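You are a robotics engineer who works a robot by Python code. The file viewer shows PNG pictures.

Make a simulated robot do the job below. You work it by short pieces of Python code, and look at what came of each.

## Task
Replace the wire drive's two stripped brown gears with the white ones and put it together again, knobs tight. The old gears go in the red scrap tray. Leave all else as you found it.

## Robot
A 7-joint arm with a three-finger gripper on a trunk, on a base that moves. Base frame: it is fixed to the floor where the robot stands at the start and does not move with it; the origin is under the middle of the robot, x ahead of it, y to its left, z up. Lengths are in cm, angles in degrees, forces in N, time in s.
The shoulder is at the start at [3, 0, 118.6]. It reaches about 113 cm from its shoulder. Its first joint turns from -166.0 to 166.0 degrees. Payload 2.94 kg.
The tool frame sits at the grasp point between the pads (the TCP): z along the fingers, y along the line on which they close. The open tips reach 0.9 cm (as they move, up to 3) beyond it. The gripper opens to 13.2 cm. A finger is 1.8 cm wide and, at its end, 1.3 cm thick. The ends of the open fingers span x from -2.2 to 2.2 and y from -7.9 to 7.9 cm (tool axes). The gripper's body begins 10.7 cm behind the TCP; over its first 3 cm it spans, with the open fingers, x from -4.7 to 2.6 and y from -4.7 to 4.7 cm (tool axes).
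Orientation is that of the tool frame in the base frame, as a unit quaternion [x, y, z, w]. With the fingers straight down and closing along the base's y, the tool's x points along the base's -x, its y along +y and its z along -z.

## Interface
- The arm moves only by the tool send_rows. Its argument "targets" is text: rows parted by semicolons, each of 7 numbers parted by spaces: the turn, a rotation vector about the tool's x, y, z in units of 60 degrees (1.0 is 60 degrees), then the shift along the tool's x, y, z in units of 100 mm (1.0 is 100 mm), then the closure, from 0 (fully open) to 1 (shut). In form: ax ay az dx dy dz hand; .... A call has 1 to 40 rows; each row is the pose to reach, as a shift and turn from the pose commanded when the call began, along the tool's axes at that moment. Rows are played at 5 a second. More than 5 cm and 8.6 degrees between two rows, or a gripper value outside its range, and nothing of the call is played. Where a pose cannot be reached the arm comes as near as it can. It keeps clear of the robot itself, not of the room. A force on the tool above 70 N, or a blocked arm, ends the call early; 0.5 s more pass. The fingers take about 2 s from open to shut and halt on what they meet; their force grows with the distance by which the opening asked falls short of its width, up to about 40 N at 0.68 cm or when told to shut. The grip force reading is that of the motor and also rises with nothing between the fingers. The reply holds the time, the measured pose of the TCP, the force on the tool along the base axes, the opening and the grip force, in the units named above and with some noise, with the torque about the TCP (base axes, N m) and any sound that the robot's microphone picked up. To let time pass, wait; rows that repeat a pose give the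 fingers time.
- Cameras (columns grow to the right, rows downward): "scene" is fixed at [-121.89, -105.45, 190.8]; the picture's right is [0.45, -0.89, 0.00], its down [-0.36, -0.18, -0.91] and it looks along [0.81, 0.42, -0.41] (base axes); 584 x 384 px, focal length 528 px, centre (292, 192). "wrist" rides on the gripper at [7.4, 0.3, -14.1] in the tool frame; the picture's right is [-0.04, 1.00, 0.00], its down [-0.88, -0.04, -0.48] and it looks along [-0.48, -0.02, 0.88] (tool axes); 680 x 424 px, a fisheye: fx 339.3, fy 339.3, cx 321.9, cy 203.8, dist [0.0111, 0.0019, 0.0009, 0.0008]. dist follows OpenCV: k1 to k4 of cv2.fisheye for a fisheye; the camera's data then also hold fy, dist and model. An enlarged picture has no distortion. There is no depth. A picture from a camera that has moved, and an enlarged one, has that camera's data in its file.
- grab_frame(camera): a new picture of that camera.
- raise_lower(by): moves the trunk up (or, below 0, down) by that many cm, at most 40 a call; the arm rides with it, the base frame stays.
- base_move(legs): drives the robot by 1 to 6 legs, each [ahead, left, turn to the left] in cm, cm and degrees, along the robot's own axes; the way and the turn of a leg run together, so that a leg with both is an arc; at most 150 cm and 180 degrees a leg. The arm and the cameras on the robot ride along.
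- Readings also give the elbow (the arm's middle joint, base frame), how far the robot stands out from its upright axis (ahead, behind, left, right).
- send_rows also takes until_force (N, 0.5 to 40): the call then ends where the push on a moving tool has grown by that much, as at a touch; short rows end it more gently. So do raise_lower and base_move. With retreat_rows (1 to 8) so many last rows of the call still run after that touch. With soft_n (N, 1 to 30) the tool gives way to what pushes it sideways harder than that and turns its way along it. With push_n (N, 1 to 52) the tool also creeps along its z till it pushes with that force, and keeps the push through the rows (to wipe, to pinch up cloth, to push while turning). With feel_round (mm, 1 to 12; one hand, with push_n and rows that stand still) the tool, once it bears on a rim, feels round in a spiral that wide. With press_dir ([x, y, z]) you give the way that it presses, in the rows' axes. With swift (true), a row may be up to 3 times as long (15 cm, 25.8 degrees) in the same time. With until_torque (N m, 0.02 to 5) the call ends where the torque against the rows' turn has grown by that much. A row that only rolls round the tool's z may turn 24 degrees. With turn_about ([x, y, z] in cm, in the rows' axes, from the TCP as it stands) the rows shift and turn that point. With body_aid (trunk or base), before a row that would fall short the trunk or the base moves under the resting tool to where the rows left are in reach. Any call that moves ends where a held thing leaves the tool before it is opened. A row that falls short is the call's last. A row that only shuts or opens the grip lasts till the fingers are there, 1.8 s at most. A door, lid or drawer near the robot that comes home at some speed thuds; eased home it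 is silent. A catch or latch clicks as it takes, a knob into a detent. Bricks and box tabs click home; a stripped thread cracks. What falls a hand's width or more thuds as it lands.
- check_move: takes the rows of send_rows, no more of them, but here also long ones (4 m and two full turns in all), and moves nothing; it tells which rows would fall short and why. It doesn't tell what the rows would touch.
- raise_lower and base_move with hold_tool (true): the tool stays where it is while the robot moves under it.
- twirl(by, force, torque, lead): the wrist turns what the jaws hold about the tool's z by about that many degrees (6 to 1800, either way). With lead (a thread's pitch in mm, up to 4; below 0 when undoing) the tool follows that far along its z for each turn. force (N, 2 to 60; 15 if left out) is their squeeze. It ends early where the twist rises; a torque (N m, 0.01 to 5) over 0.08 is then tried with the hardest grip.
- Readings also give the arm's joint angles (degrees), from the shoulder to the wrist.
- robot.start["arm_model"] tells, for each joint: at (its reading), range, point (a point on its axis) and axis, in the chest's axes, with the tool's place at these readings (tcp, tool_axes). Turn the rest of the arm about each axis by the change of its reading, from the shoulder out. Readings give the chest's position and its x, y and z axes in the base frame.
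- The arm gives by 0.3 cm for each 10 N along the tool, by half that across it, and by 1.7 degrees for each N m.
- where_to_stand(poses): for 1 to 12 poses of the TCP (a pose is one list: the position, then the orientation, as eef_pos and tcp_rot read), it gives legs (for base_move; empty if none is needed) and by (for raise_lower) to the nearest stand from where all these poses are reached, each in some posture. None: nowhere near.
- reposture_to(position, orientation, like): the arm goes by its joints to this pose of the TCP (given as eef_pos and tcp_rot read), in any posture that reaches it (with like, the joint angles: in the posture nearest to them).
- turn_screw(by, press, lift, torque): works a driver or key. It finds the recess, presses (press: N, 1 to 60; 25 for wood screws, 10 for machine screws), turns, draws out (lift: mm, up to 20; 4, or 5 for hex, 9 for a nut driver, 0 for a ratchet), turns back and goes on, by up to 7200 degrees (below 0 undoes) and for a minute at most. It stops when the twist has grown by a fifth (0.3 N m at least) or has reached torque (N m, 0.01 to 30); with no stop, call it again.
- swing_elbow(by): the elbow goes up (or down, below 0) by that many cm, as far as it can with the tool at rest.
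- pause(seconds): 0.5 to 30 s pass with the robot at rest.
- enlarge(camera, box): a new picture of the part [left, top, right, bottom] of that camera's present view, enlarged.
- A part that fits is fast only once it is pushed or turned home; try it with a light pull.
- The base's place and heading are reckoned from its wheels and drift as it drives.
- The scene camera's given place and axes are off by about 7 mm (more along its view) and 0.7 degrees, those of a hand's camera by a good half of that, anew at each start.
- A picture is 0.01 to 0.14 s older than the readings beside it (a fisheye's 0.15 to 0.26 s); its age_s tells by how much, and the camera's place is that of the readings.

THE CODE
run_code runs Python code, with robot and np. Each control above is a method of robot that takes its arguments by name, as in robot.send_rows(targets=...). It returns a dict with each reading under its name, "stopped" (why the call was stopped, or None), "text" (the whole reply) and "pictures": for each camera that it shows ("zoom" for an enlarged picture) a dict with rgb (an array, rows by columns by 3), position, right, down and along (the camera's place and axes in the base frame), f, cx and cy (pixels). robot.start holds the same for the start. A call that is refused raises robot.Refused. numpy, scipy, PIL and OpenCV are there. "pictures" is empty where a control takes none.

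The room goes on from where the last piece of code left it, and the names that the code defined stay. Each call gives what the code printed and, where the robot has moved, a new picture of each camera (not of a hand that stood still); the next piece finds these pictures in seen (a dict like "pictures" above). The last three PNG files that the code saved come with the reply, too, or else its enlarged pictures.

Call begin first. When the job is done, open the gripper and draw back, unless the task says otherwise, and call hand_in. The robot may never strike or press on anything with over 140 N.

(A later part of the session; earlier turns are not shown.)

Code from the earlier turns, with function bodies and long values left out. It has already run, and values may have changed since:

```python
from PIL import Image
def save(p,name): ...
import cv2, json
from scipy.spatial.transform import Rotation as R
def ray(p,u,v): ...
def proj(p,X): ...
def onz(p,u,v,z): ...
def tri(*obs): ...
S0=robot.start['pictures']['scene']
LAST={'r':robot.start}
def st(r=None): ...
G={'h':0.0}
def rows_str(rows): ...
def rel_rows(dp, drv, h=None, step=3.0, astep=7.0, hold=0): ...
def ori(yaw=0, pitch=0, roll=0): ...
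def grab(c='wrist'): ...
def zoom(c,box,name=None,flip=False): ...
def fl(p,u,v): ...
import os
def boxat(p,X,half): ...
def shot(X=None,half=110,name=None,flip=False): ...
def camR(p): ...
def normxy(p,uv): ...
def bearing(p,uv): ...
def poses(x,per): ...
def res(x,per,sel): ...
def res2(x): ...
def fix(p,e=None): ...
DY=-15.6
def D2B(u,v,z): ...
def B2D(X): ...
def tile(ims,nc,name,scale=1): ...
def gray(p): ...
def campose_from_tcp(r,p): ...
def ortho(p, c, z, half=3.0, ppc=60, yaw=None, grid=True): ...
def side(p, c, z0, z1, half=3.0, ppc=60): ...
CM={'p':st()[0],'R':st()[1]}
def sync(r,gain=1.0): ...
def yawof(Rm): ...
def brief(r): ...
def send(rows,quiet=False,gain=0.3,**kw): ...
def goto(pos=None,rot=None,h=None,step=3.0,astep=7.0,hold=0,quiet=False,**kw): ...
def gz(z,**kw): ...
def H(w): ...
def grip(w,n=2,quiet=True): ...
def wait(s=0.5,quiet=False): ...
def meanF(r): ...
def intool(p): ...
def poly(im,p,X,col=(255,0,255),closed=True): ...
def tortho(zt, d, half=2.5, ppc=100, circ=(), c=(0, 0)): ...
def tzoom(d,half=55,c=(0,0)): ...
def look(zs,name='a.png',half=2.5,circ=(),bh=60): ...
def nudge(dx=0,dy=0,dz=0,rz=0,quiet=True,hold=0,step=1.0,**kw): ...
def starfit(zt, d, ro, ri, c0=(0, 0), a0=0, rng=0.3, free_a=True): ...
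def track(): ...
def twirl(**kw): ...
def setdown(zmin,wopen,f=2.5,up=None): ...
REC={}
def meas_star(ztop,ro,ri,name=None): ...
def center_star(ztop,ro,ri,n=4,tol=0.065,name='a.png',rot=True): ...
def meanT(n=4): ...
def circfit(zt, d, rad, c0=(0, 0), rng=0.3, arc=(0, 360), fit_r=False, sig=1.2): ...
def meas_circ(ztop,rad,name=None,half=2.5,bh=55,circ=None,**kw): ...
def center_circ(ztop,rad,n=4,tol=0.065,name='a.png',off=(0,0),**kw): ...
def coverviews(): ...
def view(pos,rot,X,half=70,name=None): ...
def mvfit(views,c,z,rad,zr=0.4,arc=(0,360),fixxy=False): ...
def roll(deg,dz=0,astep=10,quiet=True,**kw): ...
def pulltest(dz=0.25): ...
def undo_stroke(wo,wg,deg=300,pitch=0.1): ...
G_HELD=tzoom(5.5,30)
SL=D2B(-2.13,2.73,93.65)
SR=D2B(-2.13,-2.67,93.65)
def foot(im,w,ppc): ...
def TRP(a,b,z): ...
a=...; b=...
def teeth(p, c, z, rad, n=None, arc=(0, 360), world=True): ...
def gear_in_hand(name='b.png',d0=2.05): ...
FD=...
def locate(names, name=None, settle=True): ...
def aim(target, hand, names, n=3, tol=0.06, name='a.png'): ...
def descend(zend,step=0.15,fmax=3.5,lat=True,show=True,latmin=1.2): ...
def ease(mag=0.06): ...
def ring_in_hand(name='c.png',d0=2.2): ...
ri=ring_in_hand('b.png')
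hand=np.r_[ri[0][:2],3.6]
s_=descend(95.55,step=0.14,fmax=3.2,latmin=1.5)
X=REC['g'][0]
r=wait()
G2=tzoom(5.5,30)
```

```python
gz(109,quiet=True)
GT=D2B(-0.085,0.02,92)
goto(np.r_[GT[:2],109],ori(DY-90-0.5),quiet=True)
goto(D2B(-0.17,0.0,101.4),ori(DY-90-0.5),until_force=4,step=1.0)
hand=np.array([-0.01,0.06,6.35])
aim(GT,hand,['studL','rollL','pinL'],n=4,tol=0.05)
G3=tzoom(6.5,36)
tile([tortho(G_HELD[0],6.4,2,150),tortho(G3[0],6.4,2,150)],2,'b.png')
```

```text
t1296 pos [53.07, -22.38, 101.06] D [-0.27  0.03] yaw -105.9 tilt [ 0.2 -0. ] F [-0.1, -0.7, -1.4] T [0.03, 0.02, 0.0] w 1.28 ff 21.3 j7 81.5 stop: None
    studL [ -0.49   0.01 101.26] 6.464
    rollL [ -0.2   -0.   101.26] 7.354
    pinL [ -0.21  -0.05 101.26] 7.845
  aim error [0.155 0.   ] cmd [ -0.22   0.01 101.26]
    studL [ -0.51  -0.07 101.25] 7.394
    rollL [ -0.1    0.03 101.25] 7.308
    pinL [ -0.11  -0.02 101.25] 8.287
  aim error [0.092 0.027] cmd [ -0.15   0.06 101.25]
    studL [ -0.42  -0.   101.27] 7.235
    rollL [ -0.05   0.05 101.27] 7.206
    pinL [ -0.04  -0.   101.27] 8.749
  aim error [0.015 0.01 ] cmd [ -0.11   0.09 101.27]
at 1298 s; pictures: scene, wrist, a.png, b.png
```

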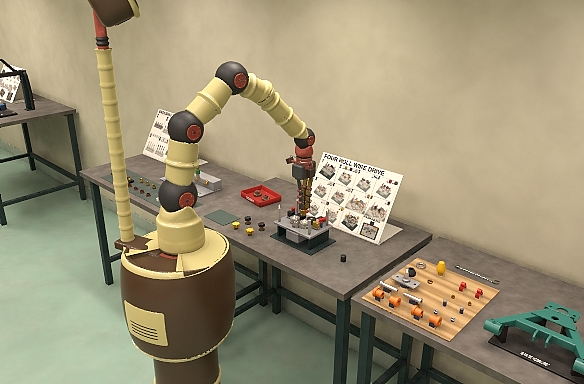

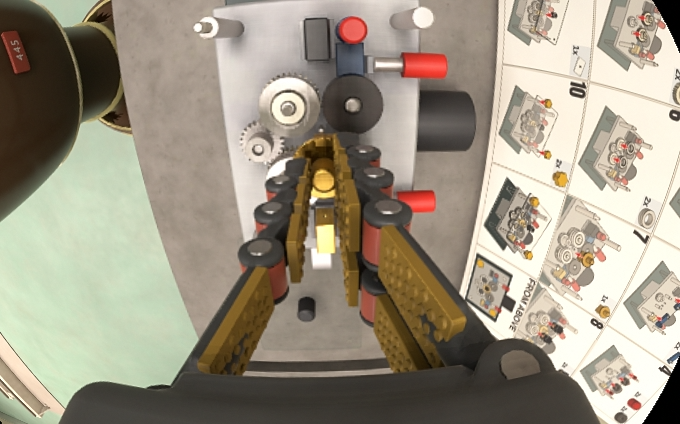

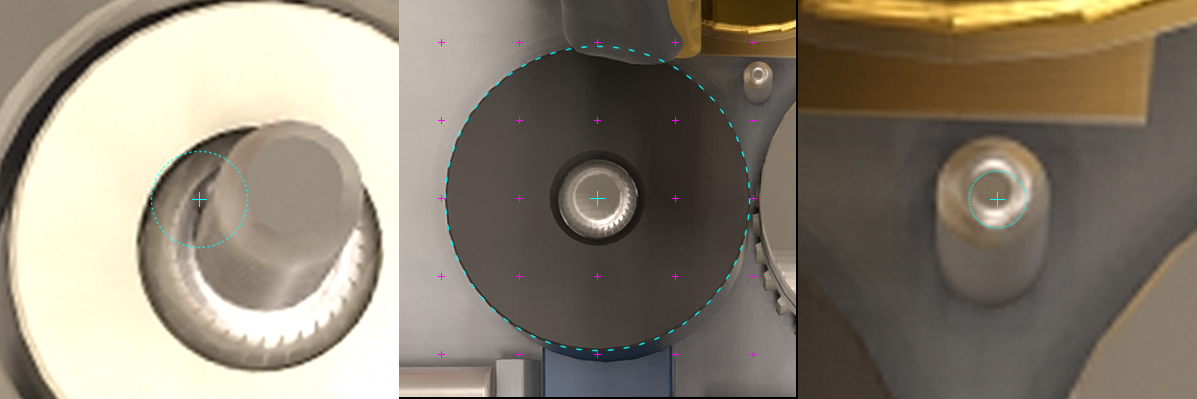

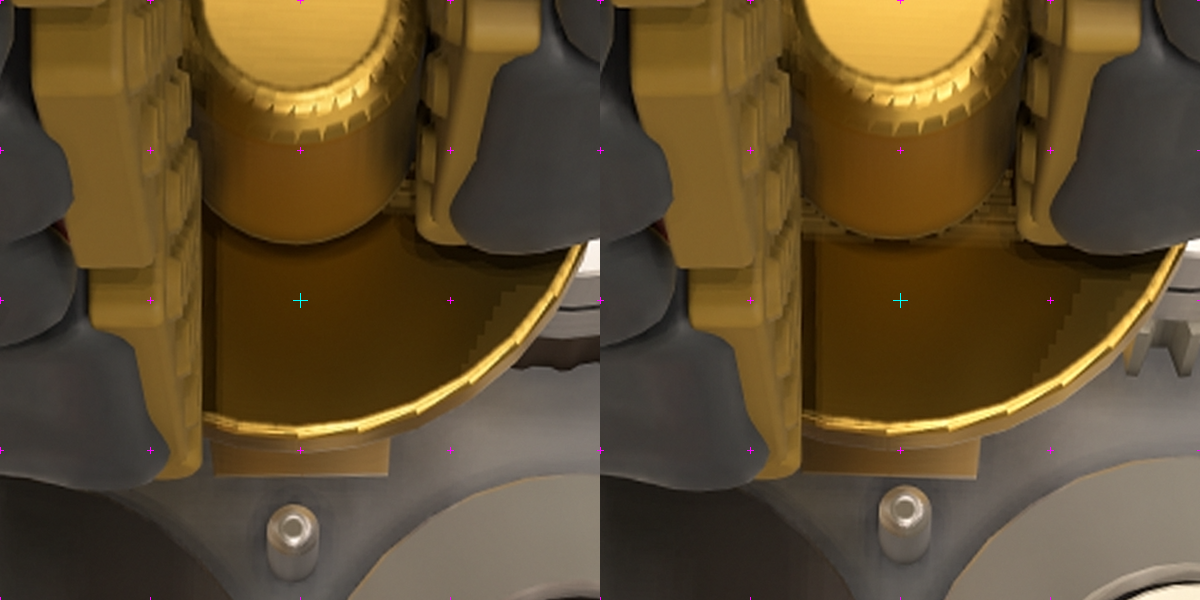

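```python
aim(GT,hand,['rollL','pinL'],n=4,tol=0.04)
r=gz(100.3,step=0.15,until_force=2.5)
assert not r['stopped']
aim(GT,hand,['rollL'],n=4,tol=0.05)
s_=descend(98.95,step=0.15,fmax=2,latmin=1.2);print(s_)
e=aim(GT,hand,['rollL'],n=3,tol=0.05)
G3=tzoom(5.5,45)
tile([tortho(G3[0],CM['p'][2]-93.65,3,120)],1,'b.png')
```

```text
rollL [ -0.06   0.01 101.27] 7.083
    pinL [ -0.05  -0.03 101.27] 8.874
  aim error [-0.095  0.066] cmd [ -0.12   0.09 101.27]
    rollL [ -0.06   0.01 101.28] 7.36
    pinL [ -0.05  -0.03 101.28] 8.569
  aim error [-0.094  0.063] cmd [ -0.18   0.1  101.28]
    rollL [ -0.07   0.11 101.27] 7.211
    pinL [ -0.06   0.06 101.27] 8.377
  aim error [-0.109 -0.027] cmd [ -0.24   0.16 101.27]
    rollL [ -0.19   0.04 101.18] 7.193
    pinL [ -0.19  -0.02 101.18] 8.097
  aim error [0.03  0.011] cmd [ -0.27   0.13 101.18]
t1304 pos [53.18, -22.34, 100.32] D [-0.17  0.1 ] yaw -105.9 tilt [ 0.2 -0. ] F [0.0, 0.2, -1.6] T [-0.03, -0.01, -0.02] w 1.28 ff 21.3 j7 81.6 stop: None
    rollL [ -0.12   0.12 100.31] 7.047
  aim error [-0.062 -0.075] cmd [ -0.23   0.11 100.31]
    rollL [ -0.21   0.01 100.33] 7.366
  aim error [0.045 0.007] cmd [ -0.24   0.02 100.33]
  z 100.17 100.09 [ 0.22 -0.14 -1.08] [-0.01, -0.01, 0.04] 1.28
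  z 100.0 99.88 [ 0.18  0.01 -0.99] [0.02, 0.0, -0.03] 1.28
  z 99.85 99.82 [-0.07 -0.02 -1.14] [0.02, 0.01, 0.01] 1.28
  z 99.71 99.83 [ 0.12  0.1  -1.27] [0.0, -0.03, 0.02] 1.28
  z 99.56 99.49 [-0.03 -0.09 -0.94] [0.03, 0.0, -0.02] 1.28
  z 99.41 99.46 [-0.28  0.02 -0.56] [-0.01, -0.03, -0.04] 1.28
  z 99.25 99.16 [ 0.03 -0.53 -0.92] [-0.03, -0.01, 0.02] 1.28
  z 99.1 99.06 [-0.11  0.23 -0.98] [0.03, -0.01, 0.03] 1.28
  z 98.95 98.94 [-0.25  0.11 -1.03] [-0.01, 0.01, -0.01] 1.28
ok
    rollL [-0.28 -0.08 98.95] 7.28
  aim error [0.139 0.071] cmd [-0.27  0.02 98.95]
    rollL [-0.21  0.1  98.92] 6.864
  aim error [ 0.022 -0.075] cmd [-0.26  0.09 98.92]
    rollL [-0.16 -0.02 98.92] 7.24
  aim error [0.01  0.052] cmd [-0.23  0.05 98.92]
at 1316 s; pictures: scene, wrist, a.png, b.png
```

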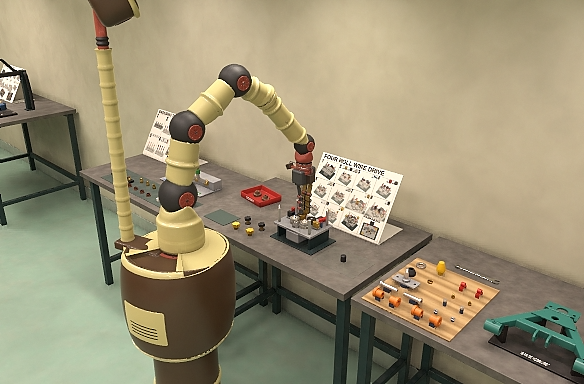

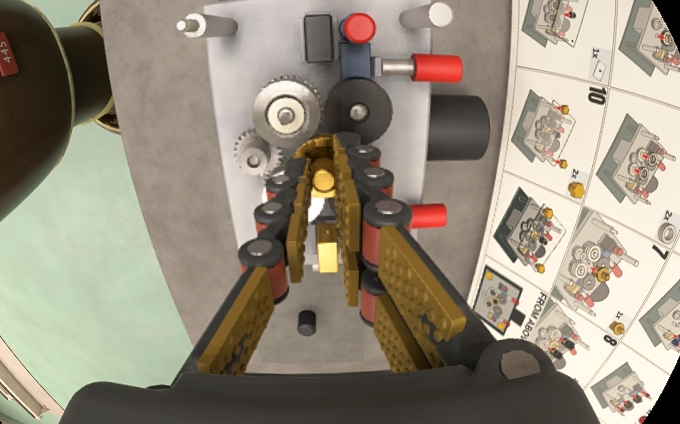

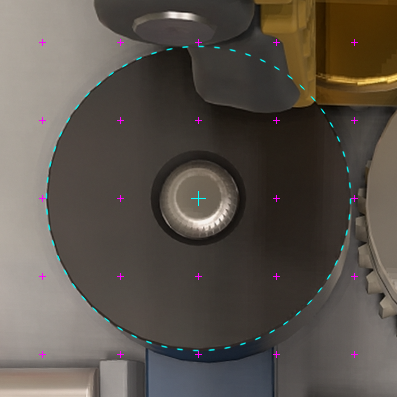

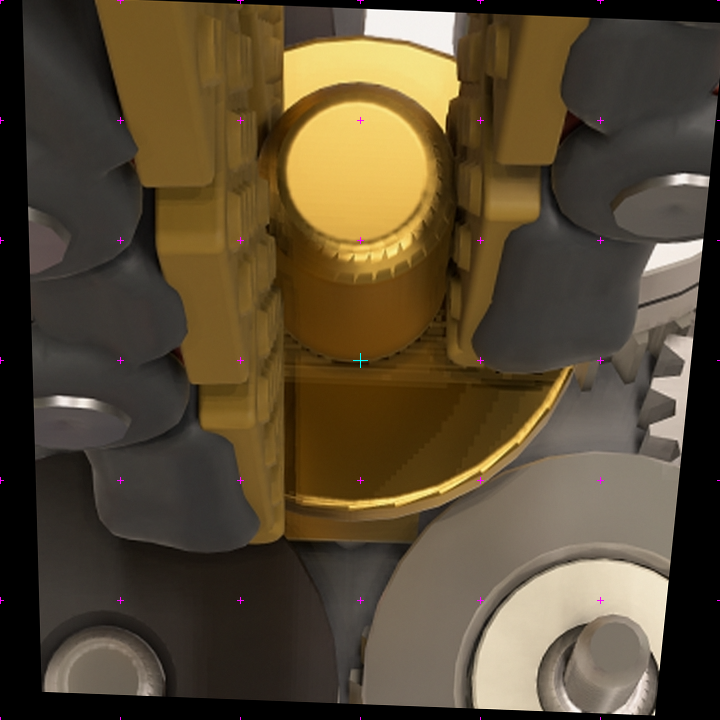

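```python
s_=descend(97.3,step=0.12,fmax=2.2,latmin=1.2);print(s_)
locate(['rollL'])
print(meas_circ(CM['p'][2]-2.1,0.7,'a.png',half=2,arc=(90,270)))
u,v=proj(S0,D2B(-1,0,94))[0];zoom('scene',[u-24,v-16,u+24,v+16],'c.png')
```

```text
z 98.81 98.96 [ 0.14  0.18 -0.85] [0.04, -0.02, -0.01] 1.28
  z 98.7 98.81 [ 0.07 -0.02 -1.13] [-0.03, 0.03, 0.02] 1.28
  z 98.59 98.6 [ 0.08  0.26 -1.11] [0.01, 0.04, -0.01] 1.28
  z 98.46 98.42 [-0.08 -0.11 -0.81] [-0.01, 0.0, -0.03] 1.28
  z 98.34 98.37 [ 0.2   0.05 -1.07] [0.02, 0.03, -0.01] 1.28
  z 98.24 98.4 [-0.02  0.26 -0.85] [0.01, 0.02, 0.0] 1.28
  z 98.12 98.06 [-1.06 -0.83 -0.81] [-0.03, 0.07, -0.03] 1.25
     eased [-1.7  -0.48 -1.3 ]
  z 98.0 98.06 [-1.37 -0.96 -1.15] [-0.11, 0.06, 0.02] 1.25
     eased [-0.53 -0.07 -0.87]
  z 97.89 97.99 [-0.43  0.12 -0.91] [0.0, 0.0, -0.01] 1.25
  z 97.78 97.82 [-1.44 -0.13 -0.84] [-0.03, 0.08, 0.03] 1.25
     eased [-1.97 -0.32 -1.03]
  z 97.66 97.7 [ 0.36 -0.5  -0.49] [-0.04, 0.0, 0.0] 1.25
  z 97.54 97.52 [ 0.09  0.   -1.2 ] [-0.01, -0.01, 0.01] 1.25
  z 97.43 97.56 [ 0.28 -0.13 -1.03] [0.01, 0.01, -0.02] 1.25
  z 97.33 97.51 [ 0.65  0.41 -0.09] [0.01, -0.05, -0.02] 1.25
  z 97.3 97.51 [ 1.23 -0.65  1.88] [0.01, -0.14, 0.02] 1.25
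     eased [ 0.77 -1.14  2.69]
force
    rollL [-0.12 -0.09 97.3 ] 6.328
[-0.044  0.049  0.7    9.63 ]
at 1335 s; pictures: scene, wrist, a.png, c.png
```

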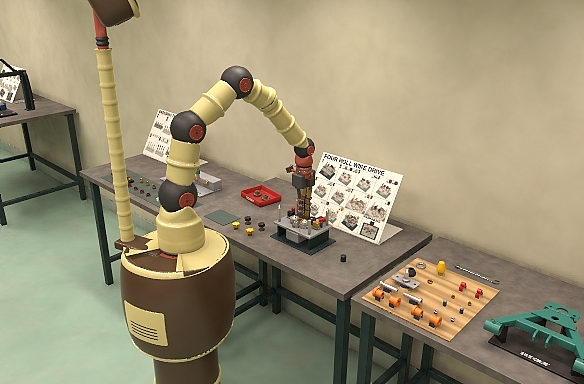

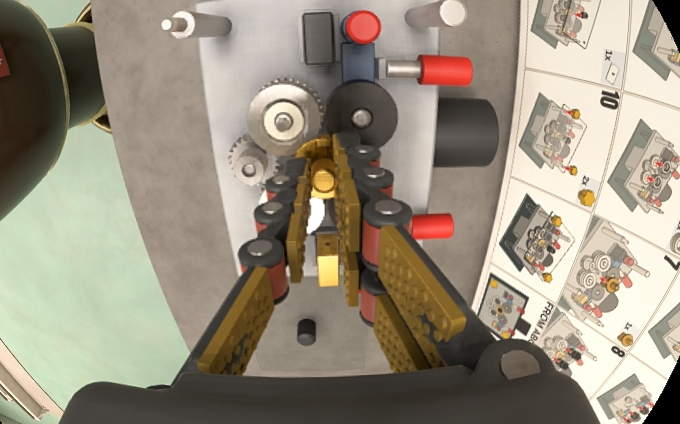

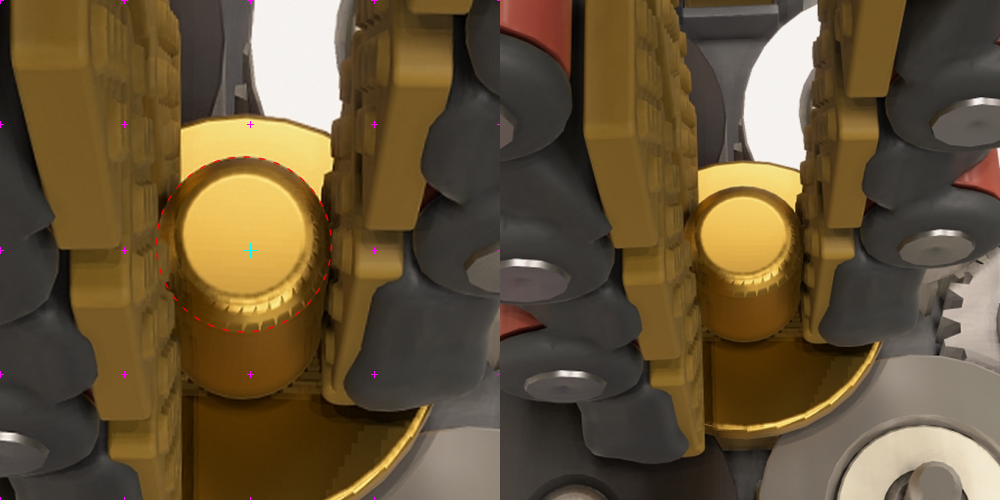

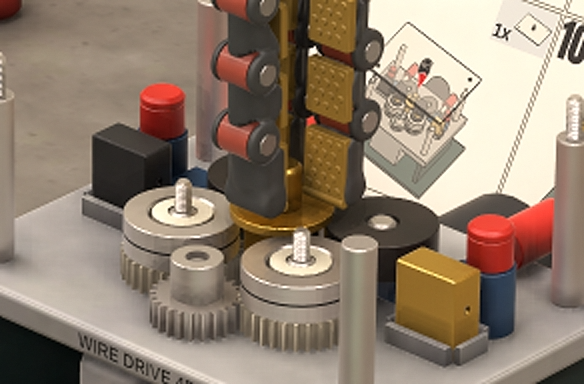

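```python
r=nudge(dz=-0.12,hold=1)
r=grip(2.4,quiet=False)
r=gz(100,step=0.3,quiet=True);gz(106,quiet=True);grip(9)
V=[]
view(D2B(-8,0,102),ori(DY,35),D2B(-1,0,94),65,'b.png')
goto(D2B(-4,6,108),ori(DY),quiet=True)
X=REC['bR'][0]
goto([X[0],X[1],108],ori(DY),h=H(3.9),quiet=True)
gz(91,quiet=True)
center_star(86.85,1.46,1.12,n=3,tol=0.1)
r=gz(89.15,step=0.2,until_force=3)
center_star(86.85,1.46,1.12,n=6,tol=0.055)
r=grip(3.1);r=grip(2.3,quiet=False)
r=gz(91.5,step=0.2);r=wait()
def knob_in_hand(d0,ro,ri_,name='c.png',fl_=None):
    zt,z=tzoom(d0+1,62);s_=starfit(zt,d0,ro,ri_);ims=[tortho(zt,d0,2.5,100,(ro,),c=s_[:2])]
    f=None
    if fl_:
        f=circfit(zt,d0+fl_[0],fl_[1],c0=s_[:2],rng=0.15,arc=(-60,60));ims.append(tortho(zt,d0+fl_[0],2.5,100,(fl_[1],),c=f[:2]))
    tile(ims,2,name);print('knob',s_,'flange',f);return s_,f
ki=knob_in_hand(2.3,1.46,1.12,fl_=(2.85,1.35))
```

```text
t1338 pos [53.08, -22.36, 97.53] D [-0.26  0.05] yaw -105.9 tilt [0.1 0.2] F [-0.2, -0.4, -0.3] T [0.0, -0.01, 0.01] w 2.34 ff 0.1 j7 81.3 stop: None
   > mean force: [0.12, -0.26, 0.1]
t1353 pos [48.6, -18.59, 95.42] D [-5.59  2.48] yaw -14.9 tilt [22.1 -7.6] F [-3.0, 3.1, 3.3] T [0.06, -0.04, 0.06] w 5.36 ff 0.1 j7 99.9 stop: stopped in row 5: the force on the tool passed its limit at 74 N (the readings are from after the stop); the commanded pose is now the measured one
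   > stops so far: 1, the hardest at 74 N
   > stopped in row 5: the force on the tool passed its limit at 74 N (the readings are from after the stop); the commanded pose is now the measured one
  star [-0.348 -0.145  0.089] [-5.59  2.48 95.42]
  star [ -0.261  -0.14  -14.3  ] [-5.34  2.36 95.54]
Traceback (most recent call last):
  File "code81", line 10, in <module>
    center_star(86.85,1.46,1.12,n=3,tol=0.1)
    ~~~~~~~~~~~^^^^^^^^^^^^^^^^^^^^^^^^^^^^^
  File "code30", line 12, in center_star
    if k<n-1: nudge(s_[0]*0.8,s_[1]*0.8,rz=s_[2] if rot and abs(s_[2])>=2 else 0)
              ~~~~~^^^^^^^^^^^^^^^^^^^^^^^^^^^^^^^^^^^^^^^^^^^^^^^^^^^^^^^^^^^^^^
  File "code22", line 3, in nudge
    return send(rel_rows([dx,dy,dz],[0,0,rz],None,step,20,hold),quiet=quiet,**kw)
  File "code19", line 15, in send
    r=robot.send_rows(targets=rows_str(rows),**kw); LAST['r']=r; G['h']=rows[-1][6]
Refused: row 1 steps farther than a row can; nothing moved
at 1355 s; hardest force stop 74 N; pictures: scene, wrist, b.png, a.png
```

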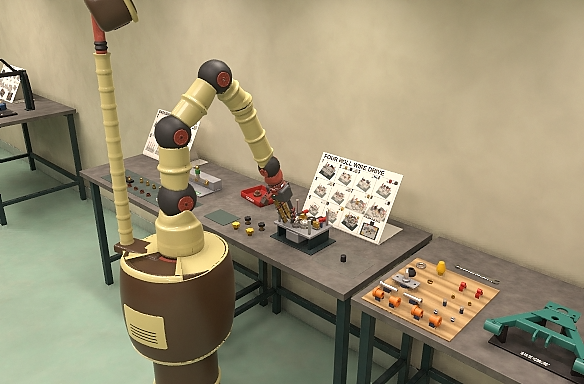

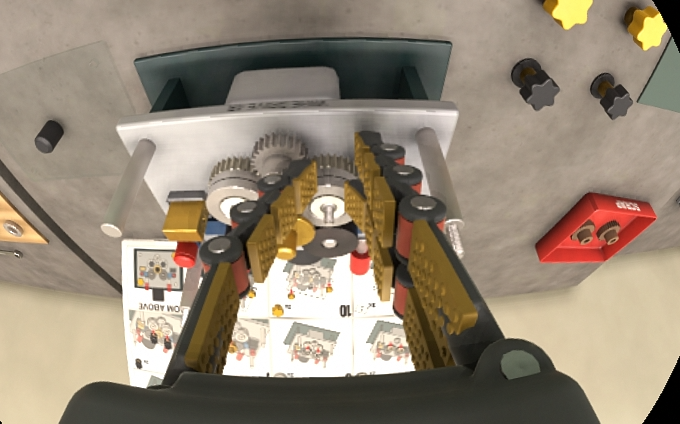

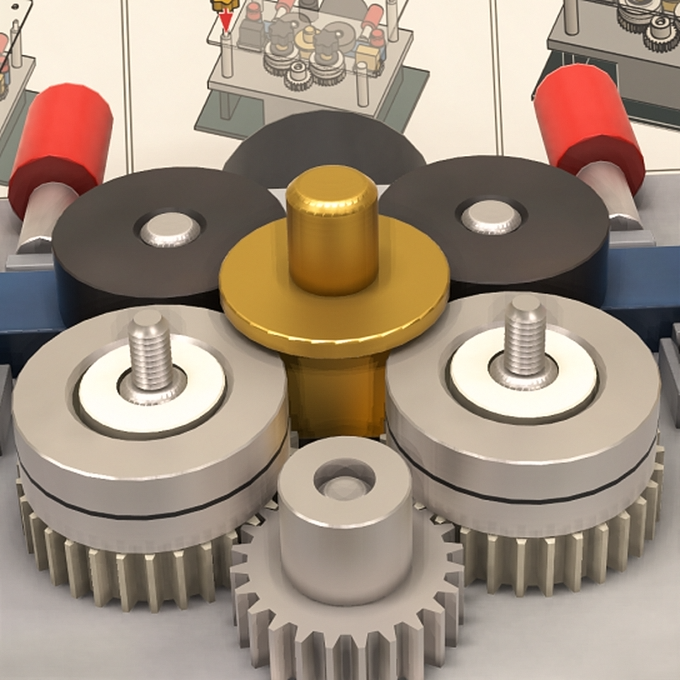

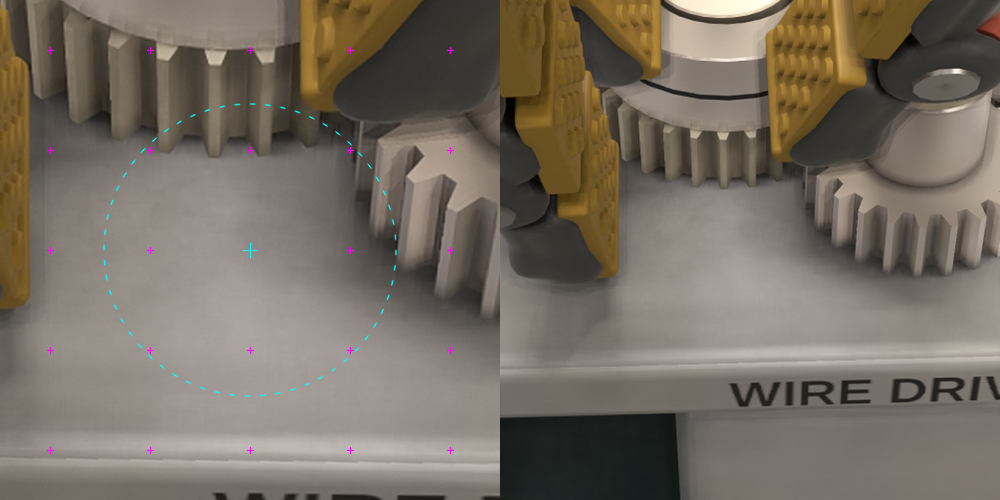

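```python
r=wait(0.5);sync(r);print(r['text'])
u,v=proj(S0,D2B(-3,0,96))[0];zoom('scene',[u-36,v-26,u+36,v+22],'a.png')
zoom('wrist',[200,100,420,320],'b.png',True)
t=CM['R'].inv().apply([0,0,1.0])
rows=[[0,0,0,*(t*k*0.1),G['h']] for k in range(1,9)]
print(robot.check_move(targets=rows_str(rows))['text'])
```

```text
t1356 pos [48.59, -18.61, 95.84] D [-5.6   2.46] yaw -15.0 tilt [22.4 -7.2] F [-4.6, 7.2, 11.0] T [0.22, -0.13, 0.23] w 3.81 ff 2.7 j7 100.0 stop: None
   > mean force: [-5.71, 8.11, 10.65]
   > stops so far: 1, the hardest at 74 N
time_s: 1355.8
eef_pos: [48.59, -18.61, 95.84]
tcp_rot: [0.13, 0.969, -0.037, 0.207]
force: [-4.6, 7.2, 11.0]
mean force: [-5.71, 8.11, 10.65]
torque: [0.22, -0.13, 0.23]
grip_width: 3.81
finger_force: 2.7
joint angles: [23.8, 1.3, 34.2, 119.4, -107.9, -2.8, 100.0]
elbow: [18.73, -6.9, 156.18]
trunk travel left (down, up): [-24.4, 29.6]
robot x, y, heading: [-0.26, -0.2, -0.2]
stands out: [52.2, 27.0, 27.0, 27.0]
chest position: [0.11, 0.1, 117.81]
chest axes: [[1.0, 0.0, -0.0014], [0.0, 1.0, -0.0014], [0.0014, 0.0014, 1.0]]
stops so far: 1, the hardest at 74 N
would fall short: row 8 (row 8: joint 5 at its end (1 is at the shoulder); short by 0.5 cm and 0.0 degrees; another posture of the arm reaches the last pose; with body_aid the robot looks for a place from which the rows are in reach)
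at 1356 s; pictures: scene, wrist, a.png, b.png
```

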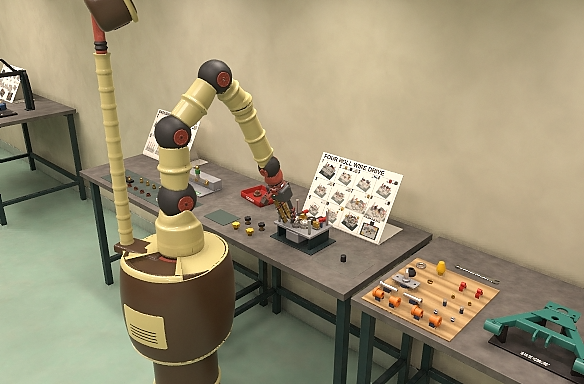

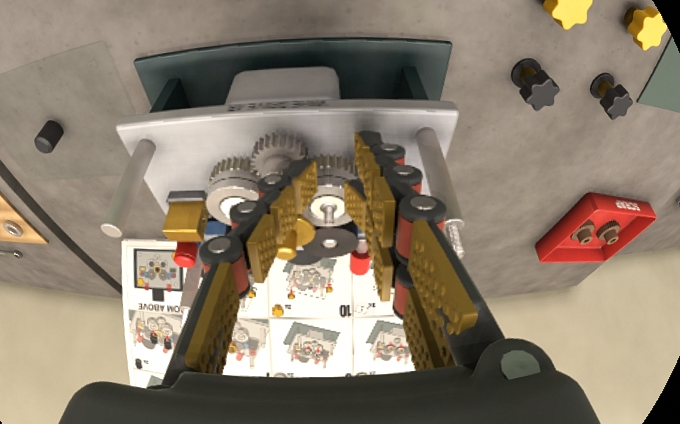

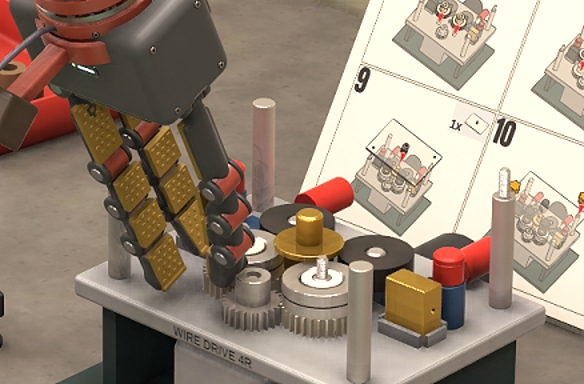

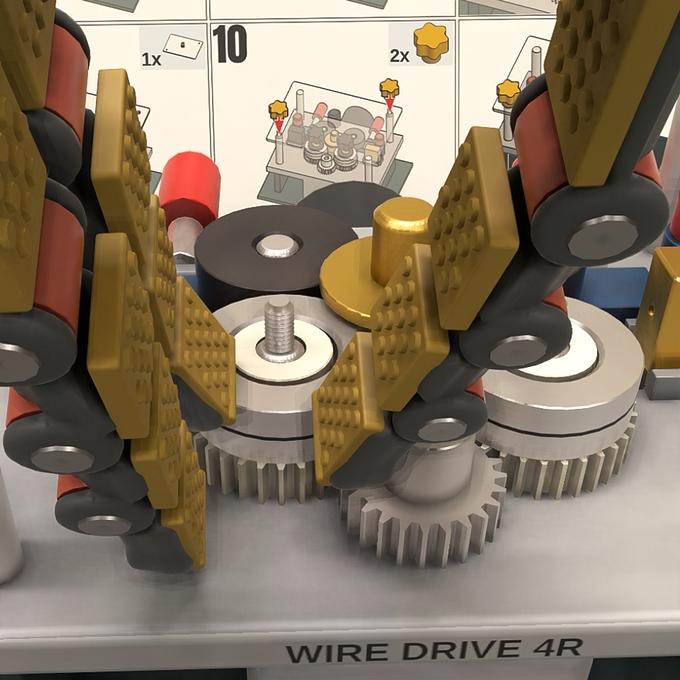

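```python
ims=[]
for by in (0.5,0.5,0.6,0.8,1.0,2.0):
    r=robot.raise_lower(by=by);sync(r);brief(r)
    ims.append(zoom('scene',[u-30,v-18,u+30,v+22])['rgb'])
    if r['stopped'] or np.linalg.norm(r['force'])>20: break
tile(ims,3,'a.png',0.85)
```

```text
t1357 pos [48.64, -18.83, 96.17] D [-5.49  2.26] yaw -15.0 tilt [22.2 -7.4] F [-0.8, 2.5, 3.5] T [0.11, -0.06, 0.08] w 4.27 ff 0.1 j7 93.2 stop: None
   > stops so far: 1, the hardest at 74 N
t1358 pos [48.71, -18.84, 96.71] D [-5.42  2.27] yaw -15.2 tilt [22. -8.] F [-3.7, -1.8, 7.8] T [-0.19, 0.12, -0.07] w 3.97 ff 0.7 j7 85.5 stop: None
   > stops so far: 1, the hardest at 74 N
t1359 pos [48.77, -18.91, 97.11] D [-5.34  2.21] yaw -15.4 tilt [22.1 -7.7] F [0.5, -0.1, 0.5] T [0.03, 0.03, 0.02] w 3.94 ff 0.1 j7 86.2 stop: None
   > stops so far: 1, the hardest at 74 N
t1360 pos [48.66, -19.02, 97.9] D [-5.42  2.08] yaw -15.4 tilt [22.  -7.6] F [-0.4, 0.5, -0.2] T [0.03, 0.03, -0.02] w 3.94 ff 0.1 j7 85.2 stop: None
   > stops so far: 1, the hardest at 74 N
t1361 pos [48.81, -18.94, 98.82] D [-5.3  2.2] yaw -15.4 tilt [22.  -7.6] F [0.6, 0.2, 0.1] T [-0.01, -0.03, 0.01] w 3.94 ff 0.0 j7 85.4 stop: None
   > stops so far: 1, the hardest at 74 N
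t1362 pos [48.82, -19.0, 100.86] D [-5.27  2.14] yaw -15.4 tilt [22.  -7.6] F [-0.6, 0.1, 0.0] T [0.03, 0.0, 0.02] w 3.94 ff 0.0 j7 83.9 stop: None
   > stops so far: 1, the hardest at 74 N
at 1362 s; pictures: scene, wrist, a.png
```

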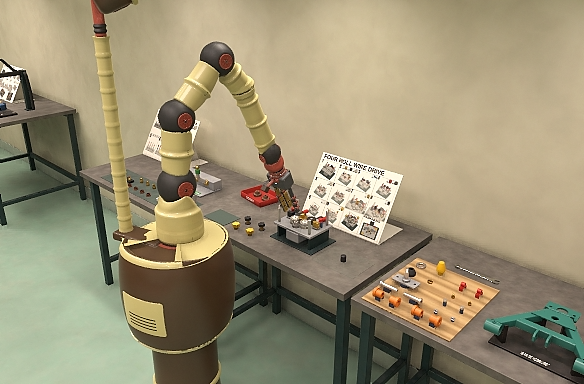

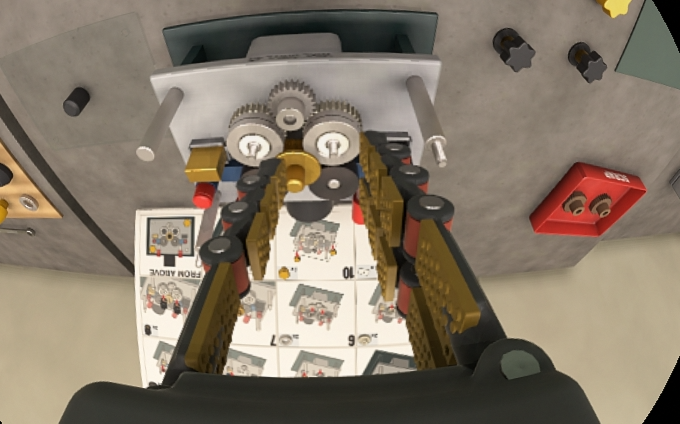

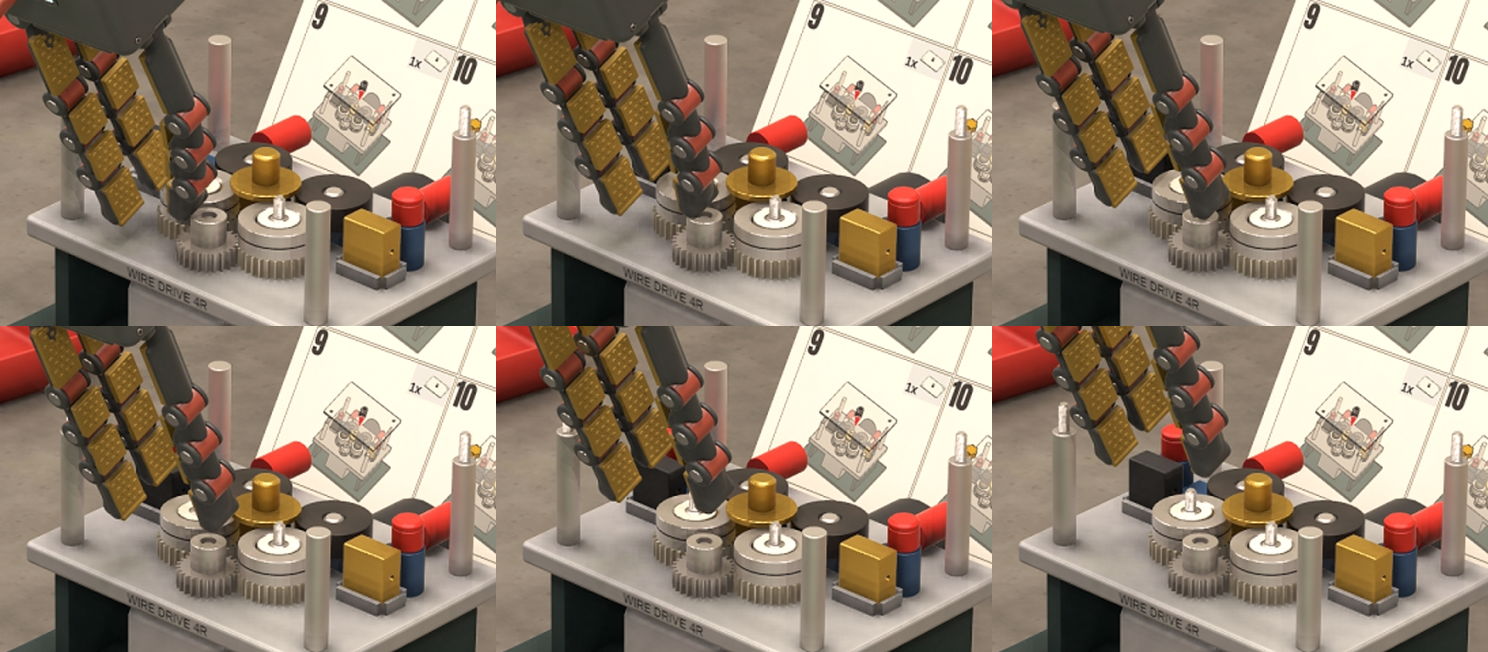

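```python
r=robot.raise_lower(by=15);sync(r);brief(r);print(r['chest position'])
tgt=D2B(-3,0,122)
r=robot.reposture_to(position=list(tgt),orientation=list(ori(DY).as_quat()),like=[22,4,28,103,0,45,-7]);sync(r);brief(r);print(r['joint angles'],r['chest position'])
class Short(Exception): pass
def send(rows,quiet=False,gain=0.2,**kw):
    r=robot.send_rows(targets=rows_str(rows),**kw); LAST['r']=r; G['h']=rows[-1][6]
    l=np.array(rows[-1])
    CM['p']=CM['p']+CM['R'].apply(l[3:6]*10);CM['R']=CM['R']*R.from_rotvec(np.radians(l[:3]*60))
    p,Rm=st(r);far=np.linalg.norm(p-CM['p'])>0.7 or np.degrees((CM['R'].inv()*Rm).magnitude())>3
    if r['stopped'] or any(k in kw for k in ('push_n','soft_n')):
        sync(r,1.0)
        if r['stopped'] and not any(k in kw for k in ('until_force','until_torque','push_n','soft_n')):
            brief(r);raise Short(r['stopped'])
    elif far:
        sync(r,1.0);brief(r);print(r['joint angles']);raise Short('the move fell short')
    elif np.linalg.norm(r['force'])<2.5: sync(r,gain)
    if not quiet or r['stopped']: brief(r)
    return r
_gz=gz
def gz(z,**kw):
    # any long way down is guarded by force
    if z<CM['p'][2]-0.5 and 'until_force' not in kw:
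        r=_gz(z,until_force=5,**kw)
        if r['stopped']: raise Short(r['stopped'])
        return r
    return _gz(z,**kw)
```

```text
t1364 pos [48.9, -19.01, 115.86] D [-5.19  2.15] yaw -15.4 tilt [22.  -7.6] F [-0.4, -0.4, -0.5] T [0.0, 0.01, 0.0] w 3.94 ff 0.1 j7 80.7 stop: None
   > stops so far: 1, the hardest at 74 N
[0.49, 0.03, 137.22]
t1367 pos [50.4, -21.66, 121.93] D [-3.03  0.  ] yaw -15.5 tilt [-0.1  0.1] F [-0.2, -0.5, 0.6] T [0.0, 0.03, 0.0] w 3.94 ff 0.0 j7 -9.3 stop: None
   > stops so far: 1, the hardest at 74 N
[24.7, 18.0, 6.2, 111.8, 0.1, 43.9, -9.3] [0.46, -0.12, 135.73]
at 1367 s; pictures: scene, wrist
```

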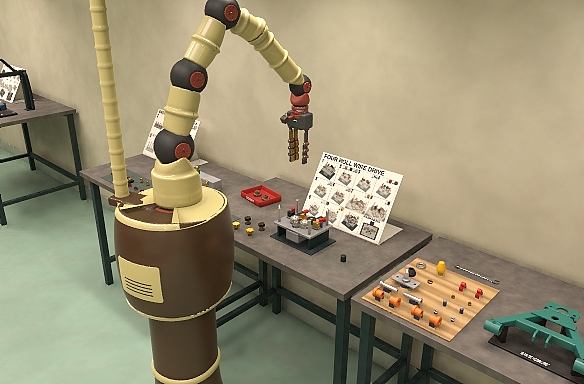

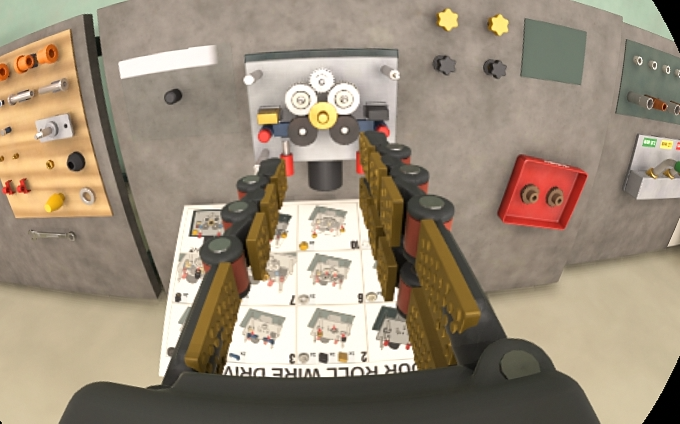

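```python
r=robot.raise_lower(by=-14,until_force=5);sync(r);brief(r);print(r['chest position'],r['joint angles'])
grip(9);V=[]
view(D2B(2,0,104),ori(DY),D2B(-1,0,94),75,'a.png')
view(D2B(-7,0,104),ori(DY,12),D2B(-1,0,94),60,'b.png');print(LAST['r']['joint angles'])
for nm,c,z,rad in [('ringL',(-2.1,2.7),93.65,1.97),('ringR',(-2.1,-2.66),93.65,1.97),('flange',(-0.08,0.03),94.06,1.76),('rollL',(2.0,2.7),93.7,1.95),('rollR',(2.0,-2.66),93.7,1.95),('pinhub',(-4.33,0.03),93.8,0.88),('studL',(-2.11,2.71),94.95,0.19),('studR',(-2.11,-2.66),94.95,0.19)]:
    print(nm,mvfit(V,D2B(*c,0),z,rad,zr=0.16))
goto(D2B(-4,0,108),ori(DY),quiet=True);print(LAST['r']['joint angles'])
```

```text
t1376 pos [50.5, -21.58, 108.08] D [-2.96  0.11] yaw -15.5 tilt [-0.1  0.1] F [-0.8, 0.7, -0.2] T [-0.01, -0.01, 0.01] w 3.94 ff 0.0 j7 -9.1 stop: None
   > stops so far: 1, the hardest at 74 N
[0.46, -0.07, 121.96] [24.6, 17.4, 7.6, 111.0, 0.1, 43.8, -9.1]
[26.7, 9.1, 14.5, 123.7, 6.0, 20.6, -16.6]
ringL (array([-2.11,  2.63, 93.83]), np.float64(1.97), np.float64(7.0))
ringR (array([-2.16, -2.75, 93.74]), np.float64(1.95), np.float64(8.3))
flange (array([-0.14, -0.07, 94.31]), np.float64(1.77), np.float64(7.1))
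rollL (array([ 1.93,  2.68, 93.87]), np.float64(1.95), np.float64(5.3))
rollR (array([ 1.99, -2.66, 93.76]), np.float64(1.96), np.float64(5.2))
pinhub (array([-4.33, -0.05, 93.82]), np.float64(0.88), np.float64(6.8))
studL (array([-2.11,  2.64, 94.93]), np.float64(0.25), np.float64(8.8))
studR (array([-2.15, -2.78, 95.01]), np.float64(0.2), np.float64(8.9))
[24.9, 15.9, 8.9, 111.7, 0.2, 43.3, -9.1]
at 1383 s; pictures: scene, wrist, a.png, b.png
```

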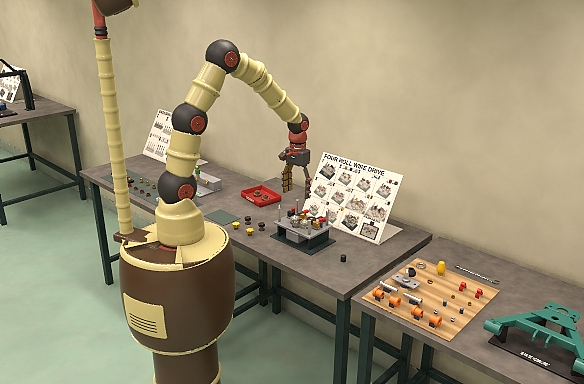

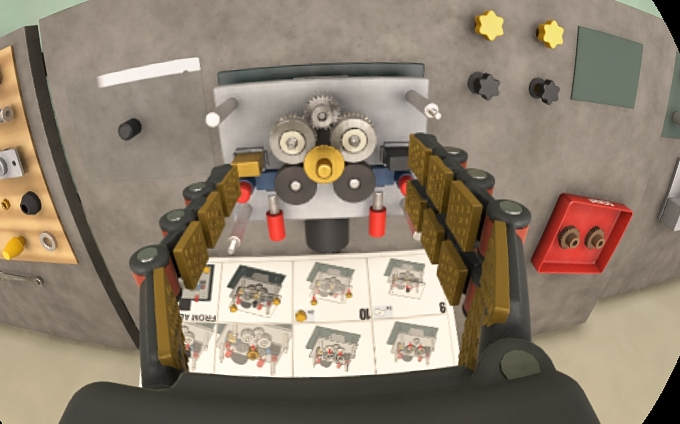

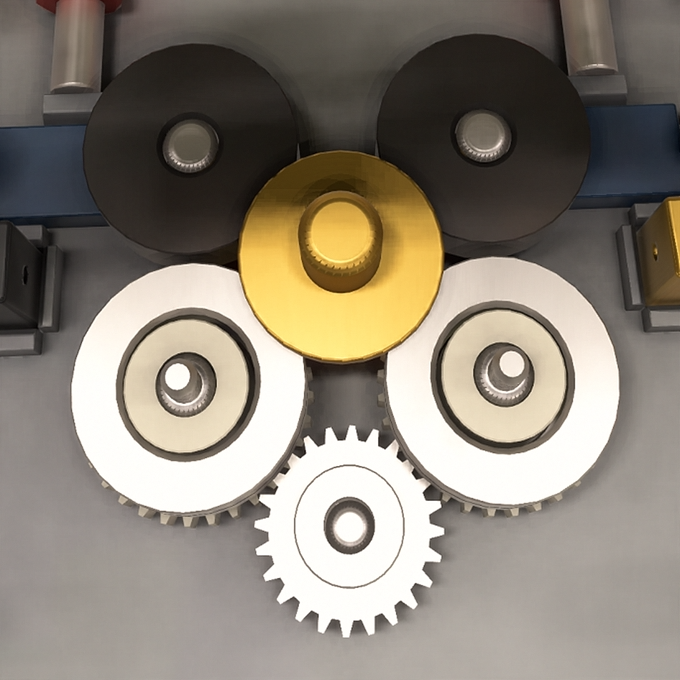

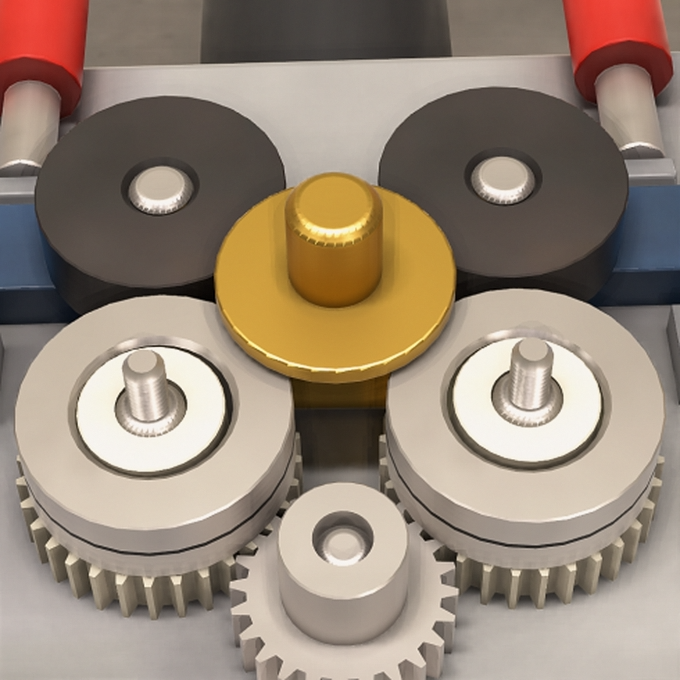

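```python
fs=sorted(os.listdir('.'));print(len(fs),[f for f in fs if f[:2] in('00','01','1_','2_','3_','4_')][:20])
z=zoom('scene',[260,185,350,260])
import glob
zs=sorted(glob.glob('*_zoom.png'),key=lambda f:int(f.split('_')[0]));print(zs[:5])
a=np.asarray(Image.open(zs[1]).convert('RGB'));b=np.asarray(z['rgb']).astype(np.uint8);print(a.shape,b.shape)
cr=lambda i:cv2.resize(i[100:250,180:400],None,fx=3.4,fy=3.4,interpolation=cv2.INTER_CUBIC)
A_,B_=cr(a),cr(b)
for im in (A_,B_):
    for y in range(0,510,40): cv2.line(im,(0,y),(747,y),(255,0,255),1)
tile([A_,B_],2,'a.png')
```

```text
26 []
[]
Traceback (most recent call last):
  File "code86", line 5, in <module>
    a=np.asarray(Image.open(zs[1]).convert('RGB'));b=np.asarray(z['rgb']).astype(np.uint8);print(a.shape,b.shape)
                            ~~^^^
IndexError: list index out of range
at 1383 s; pictures: 1341_zoom.png
```

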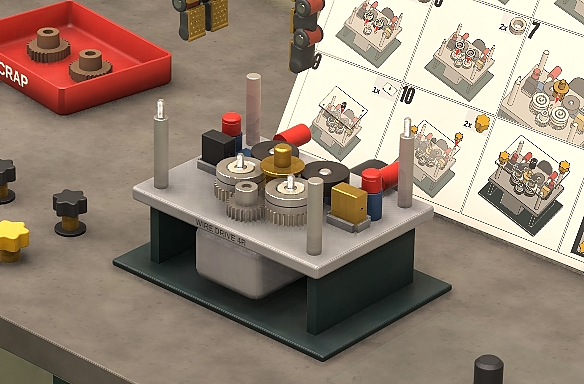

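```python
X=REC['bR'][0]
goto([X[0],X[1],108],ori(DY),h=H(3.9),quiet=True);print(LAST['r']['joint angles'])
gz(91,quiet=True,step=1.5)
center_star(86.85,1.46,1.12,n=3,tol=0.1)
r=gz(89.15,step=0.2,until_force=3)
center_star(86.85,1.46,1.12,n=6,tol=0.055)
r=grip(3.1);r=grip(2.3,quiet=False)
r=gz(91.5,step=0.2);r=wait()
def knob_in_hand(d0,ro,ri_,name='c.png',fl_=None):
    zt,z=tzoom(d0+1,62);s_=starfit(zt,d0,ro,ri_);ims=[tortho(zt,d0,2.5,100,(ro,),c=s_[:2])]
    f=None
    if fl_:
        f=circfit(zt,d0+fl_[0],fl_[1],c0=s_[:2],rng=0.15,arc=(-60,60));ims.append(tortho(zt,d0+fl_[0],2.5,100,(fl_[1],),c=f[:2]))
    tile(ims,2,name);print('knob',s_,'flange',f);return s_,f
ki=knob_in_hand(2.3,1.46,1.12,fl_=(2.85,1.35))
```

```text
[-5.6, 15.9, 10.4, 109.5, 0.0, 43.8, 21.3]
  star [0.086 0.015 2.536] [-5.94 27.08 90.96]
  star [0.033 0.034 0.188] [-6.01 27.1  90.96]
t1398 pos [54.93, 5.27, 89.09] D [-5.91 27.16] yaw -18.2 tilt [ 0.1 -0.1] F [0.4, 0.3, 0.5] T [0.01, 0.04, -0.02] w 3.87 ff 0.0 j7 24.1 stop: None
   > stops so far: 1, the hardest at 74 N
  star [ 0.159 -0.07   0.026] [-5.97 27.13 89.13]
  star [-0.003 -0.012  0.17 ] [-6.1  27.1  89.11]
t1401 pos [54.68, 5.33, 89.06] D [-6.17 27.15] yaw -18.2 tilt [-0.2 -0.3] F [0.7, -0.2, -0.4] T [-0.01, 0.0, -0.01] w 2.77 ff 22.9 j7 24.6 stop: None
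   > mean force: [-0.11, 0.05, 0.31]
   > stops so far: 1, the hardest at 74 N
t1404 pos [54.64, 5.16, 91.7] D [-6.16 26.98] yaw -18.2 tilt [-0.2 -0.3] F [-0.4, 0.3, -0.1] T [0.02, -0.01, -0.01] w 2.77 ff 22.2 j7 24.5 stop: None
   > stops so far: 1, the hardest at 74 N
t1405 pos [54.69, 5.15, 91.68] D [-6.11 26.98] yaw -18.2 tilt [-0.2 -0.3] F [-0.2, 0.0, -0.5] T [0.05, 0.01, 0.0] w 2.77 ff 22.6 j7 24.5 stop: None
   > mean force: [0.13, 0.12, -0.22]
   > stops so far: 1, the hardest at 74 N
knob [-0.053  0.026  0.5  ] flange [0.004 0.045 1.35  6.644]
at 1405 s; pictures: scene, wrist, a.png, c.png
```

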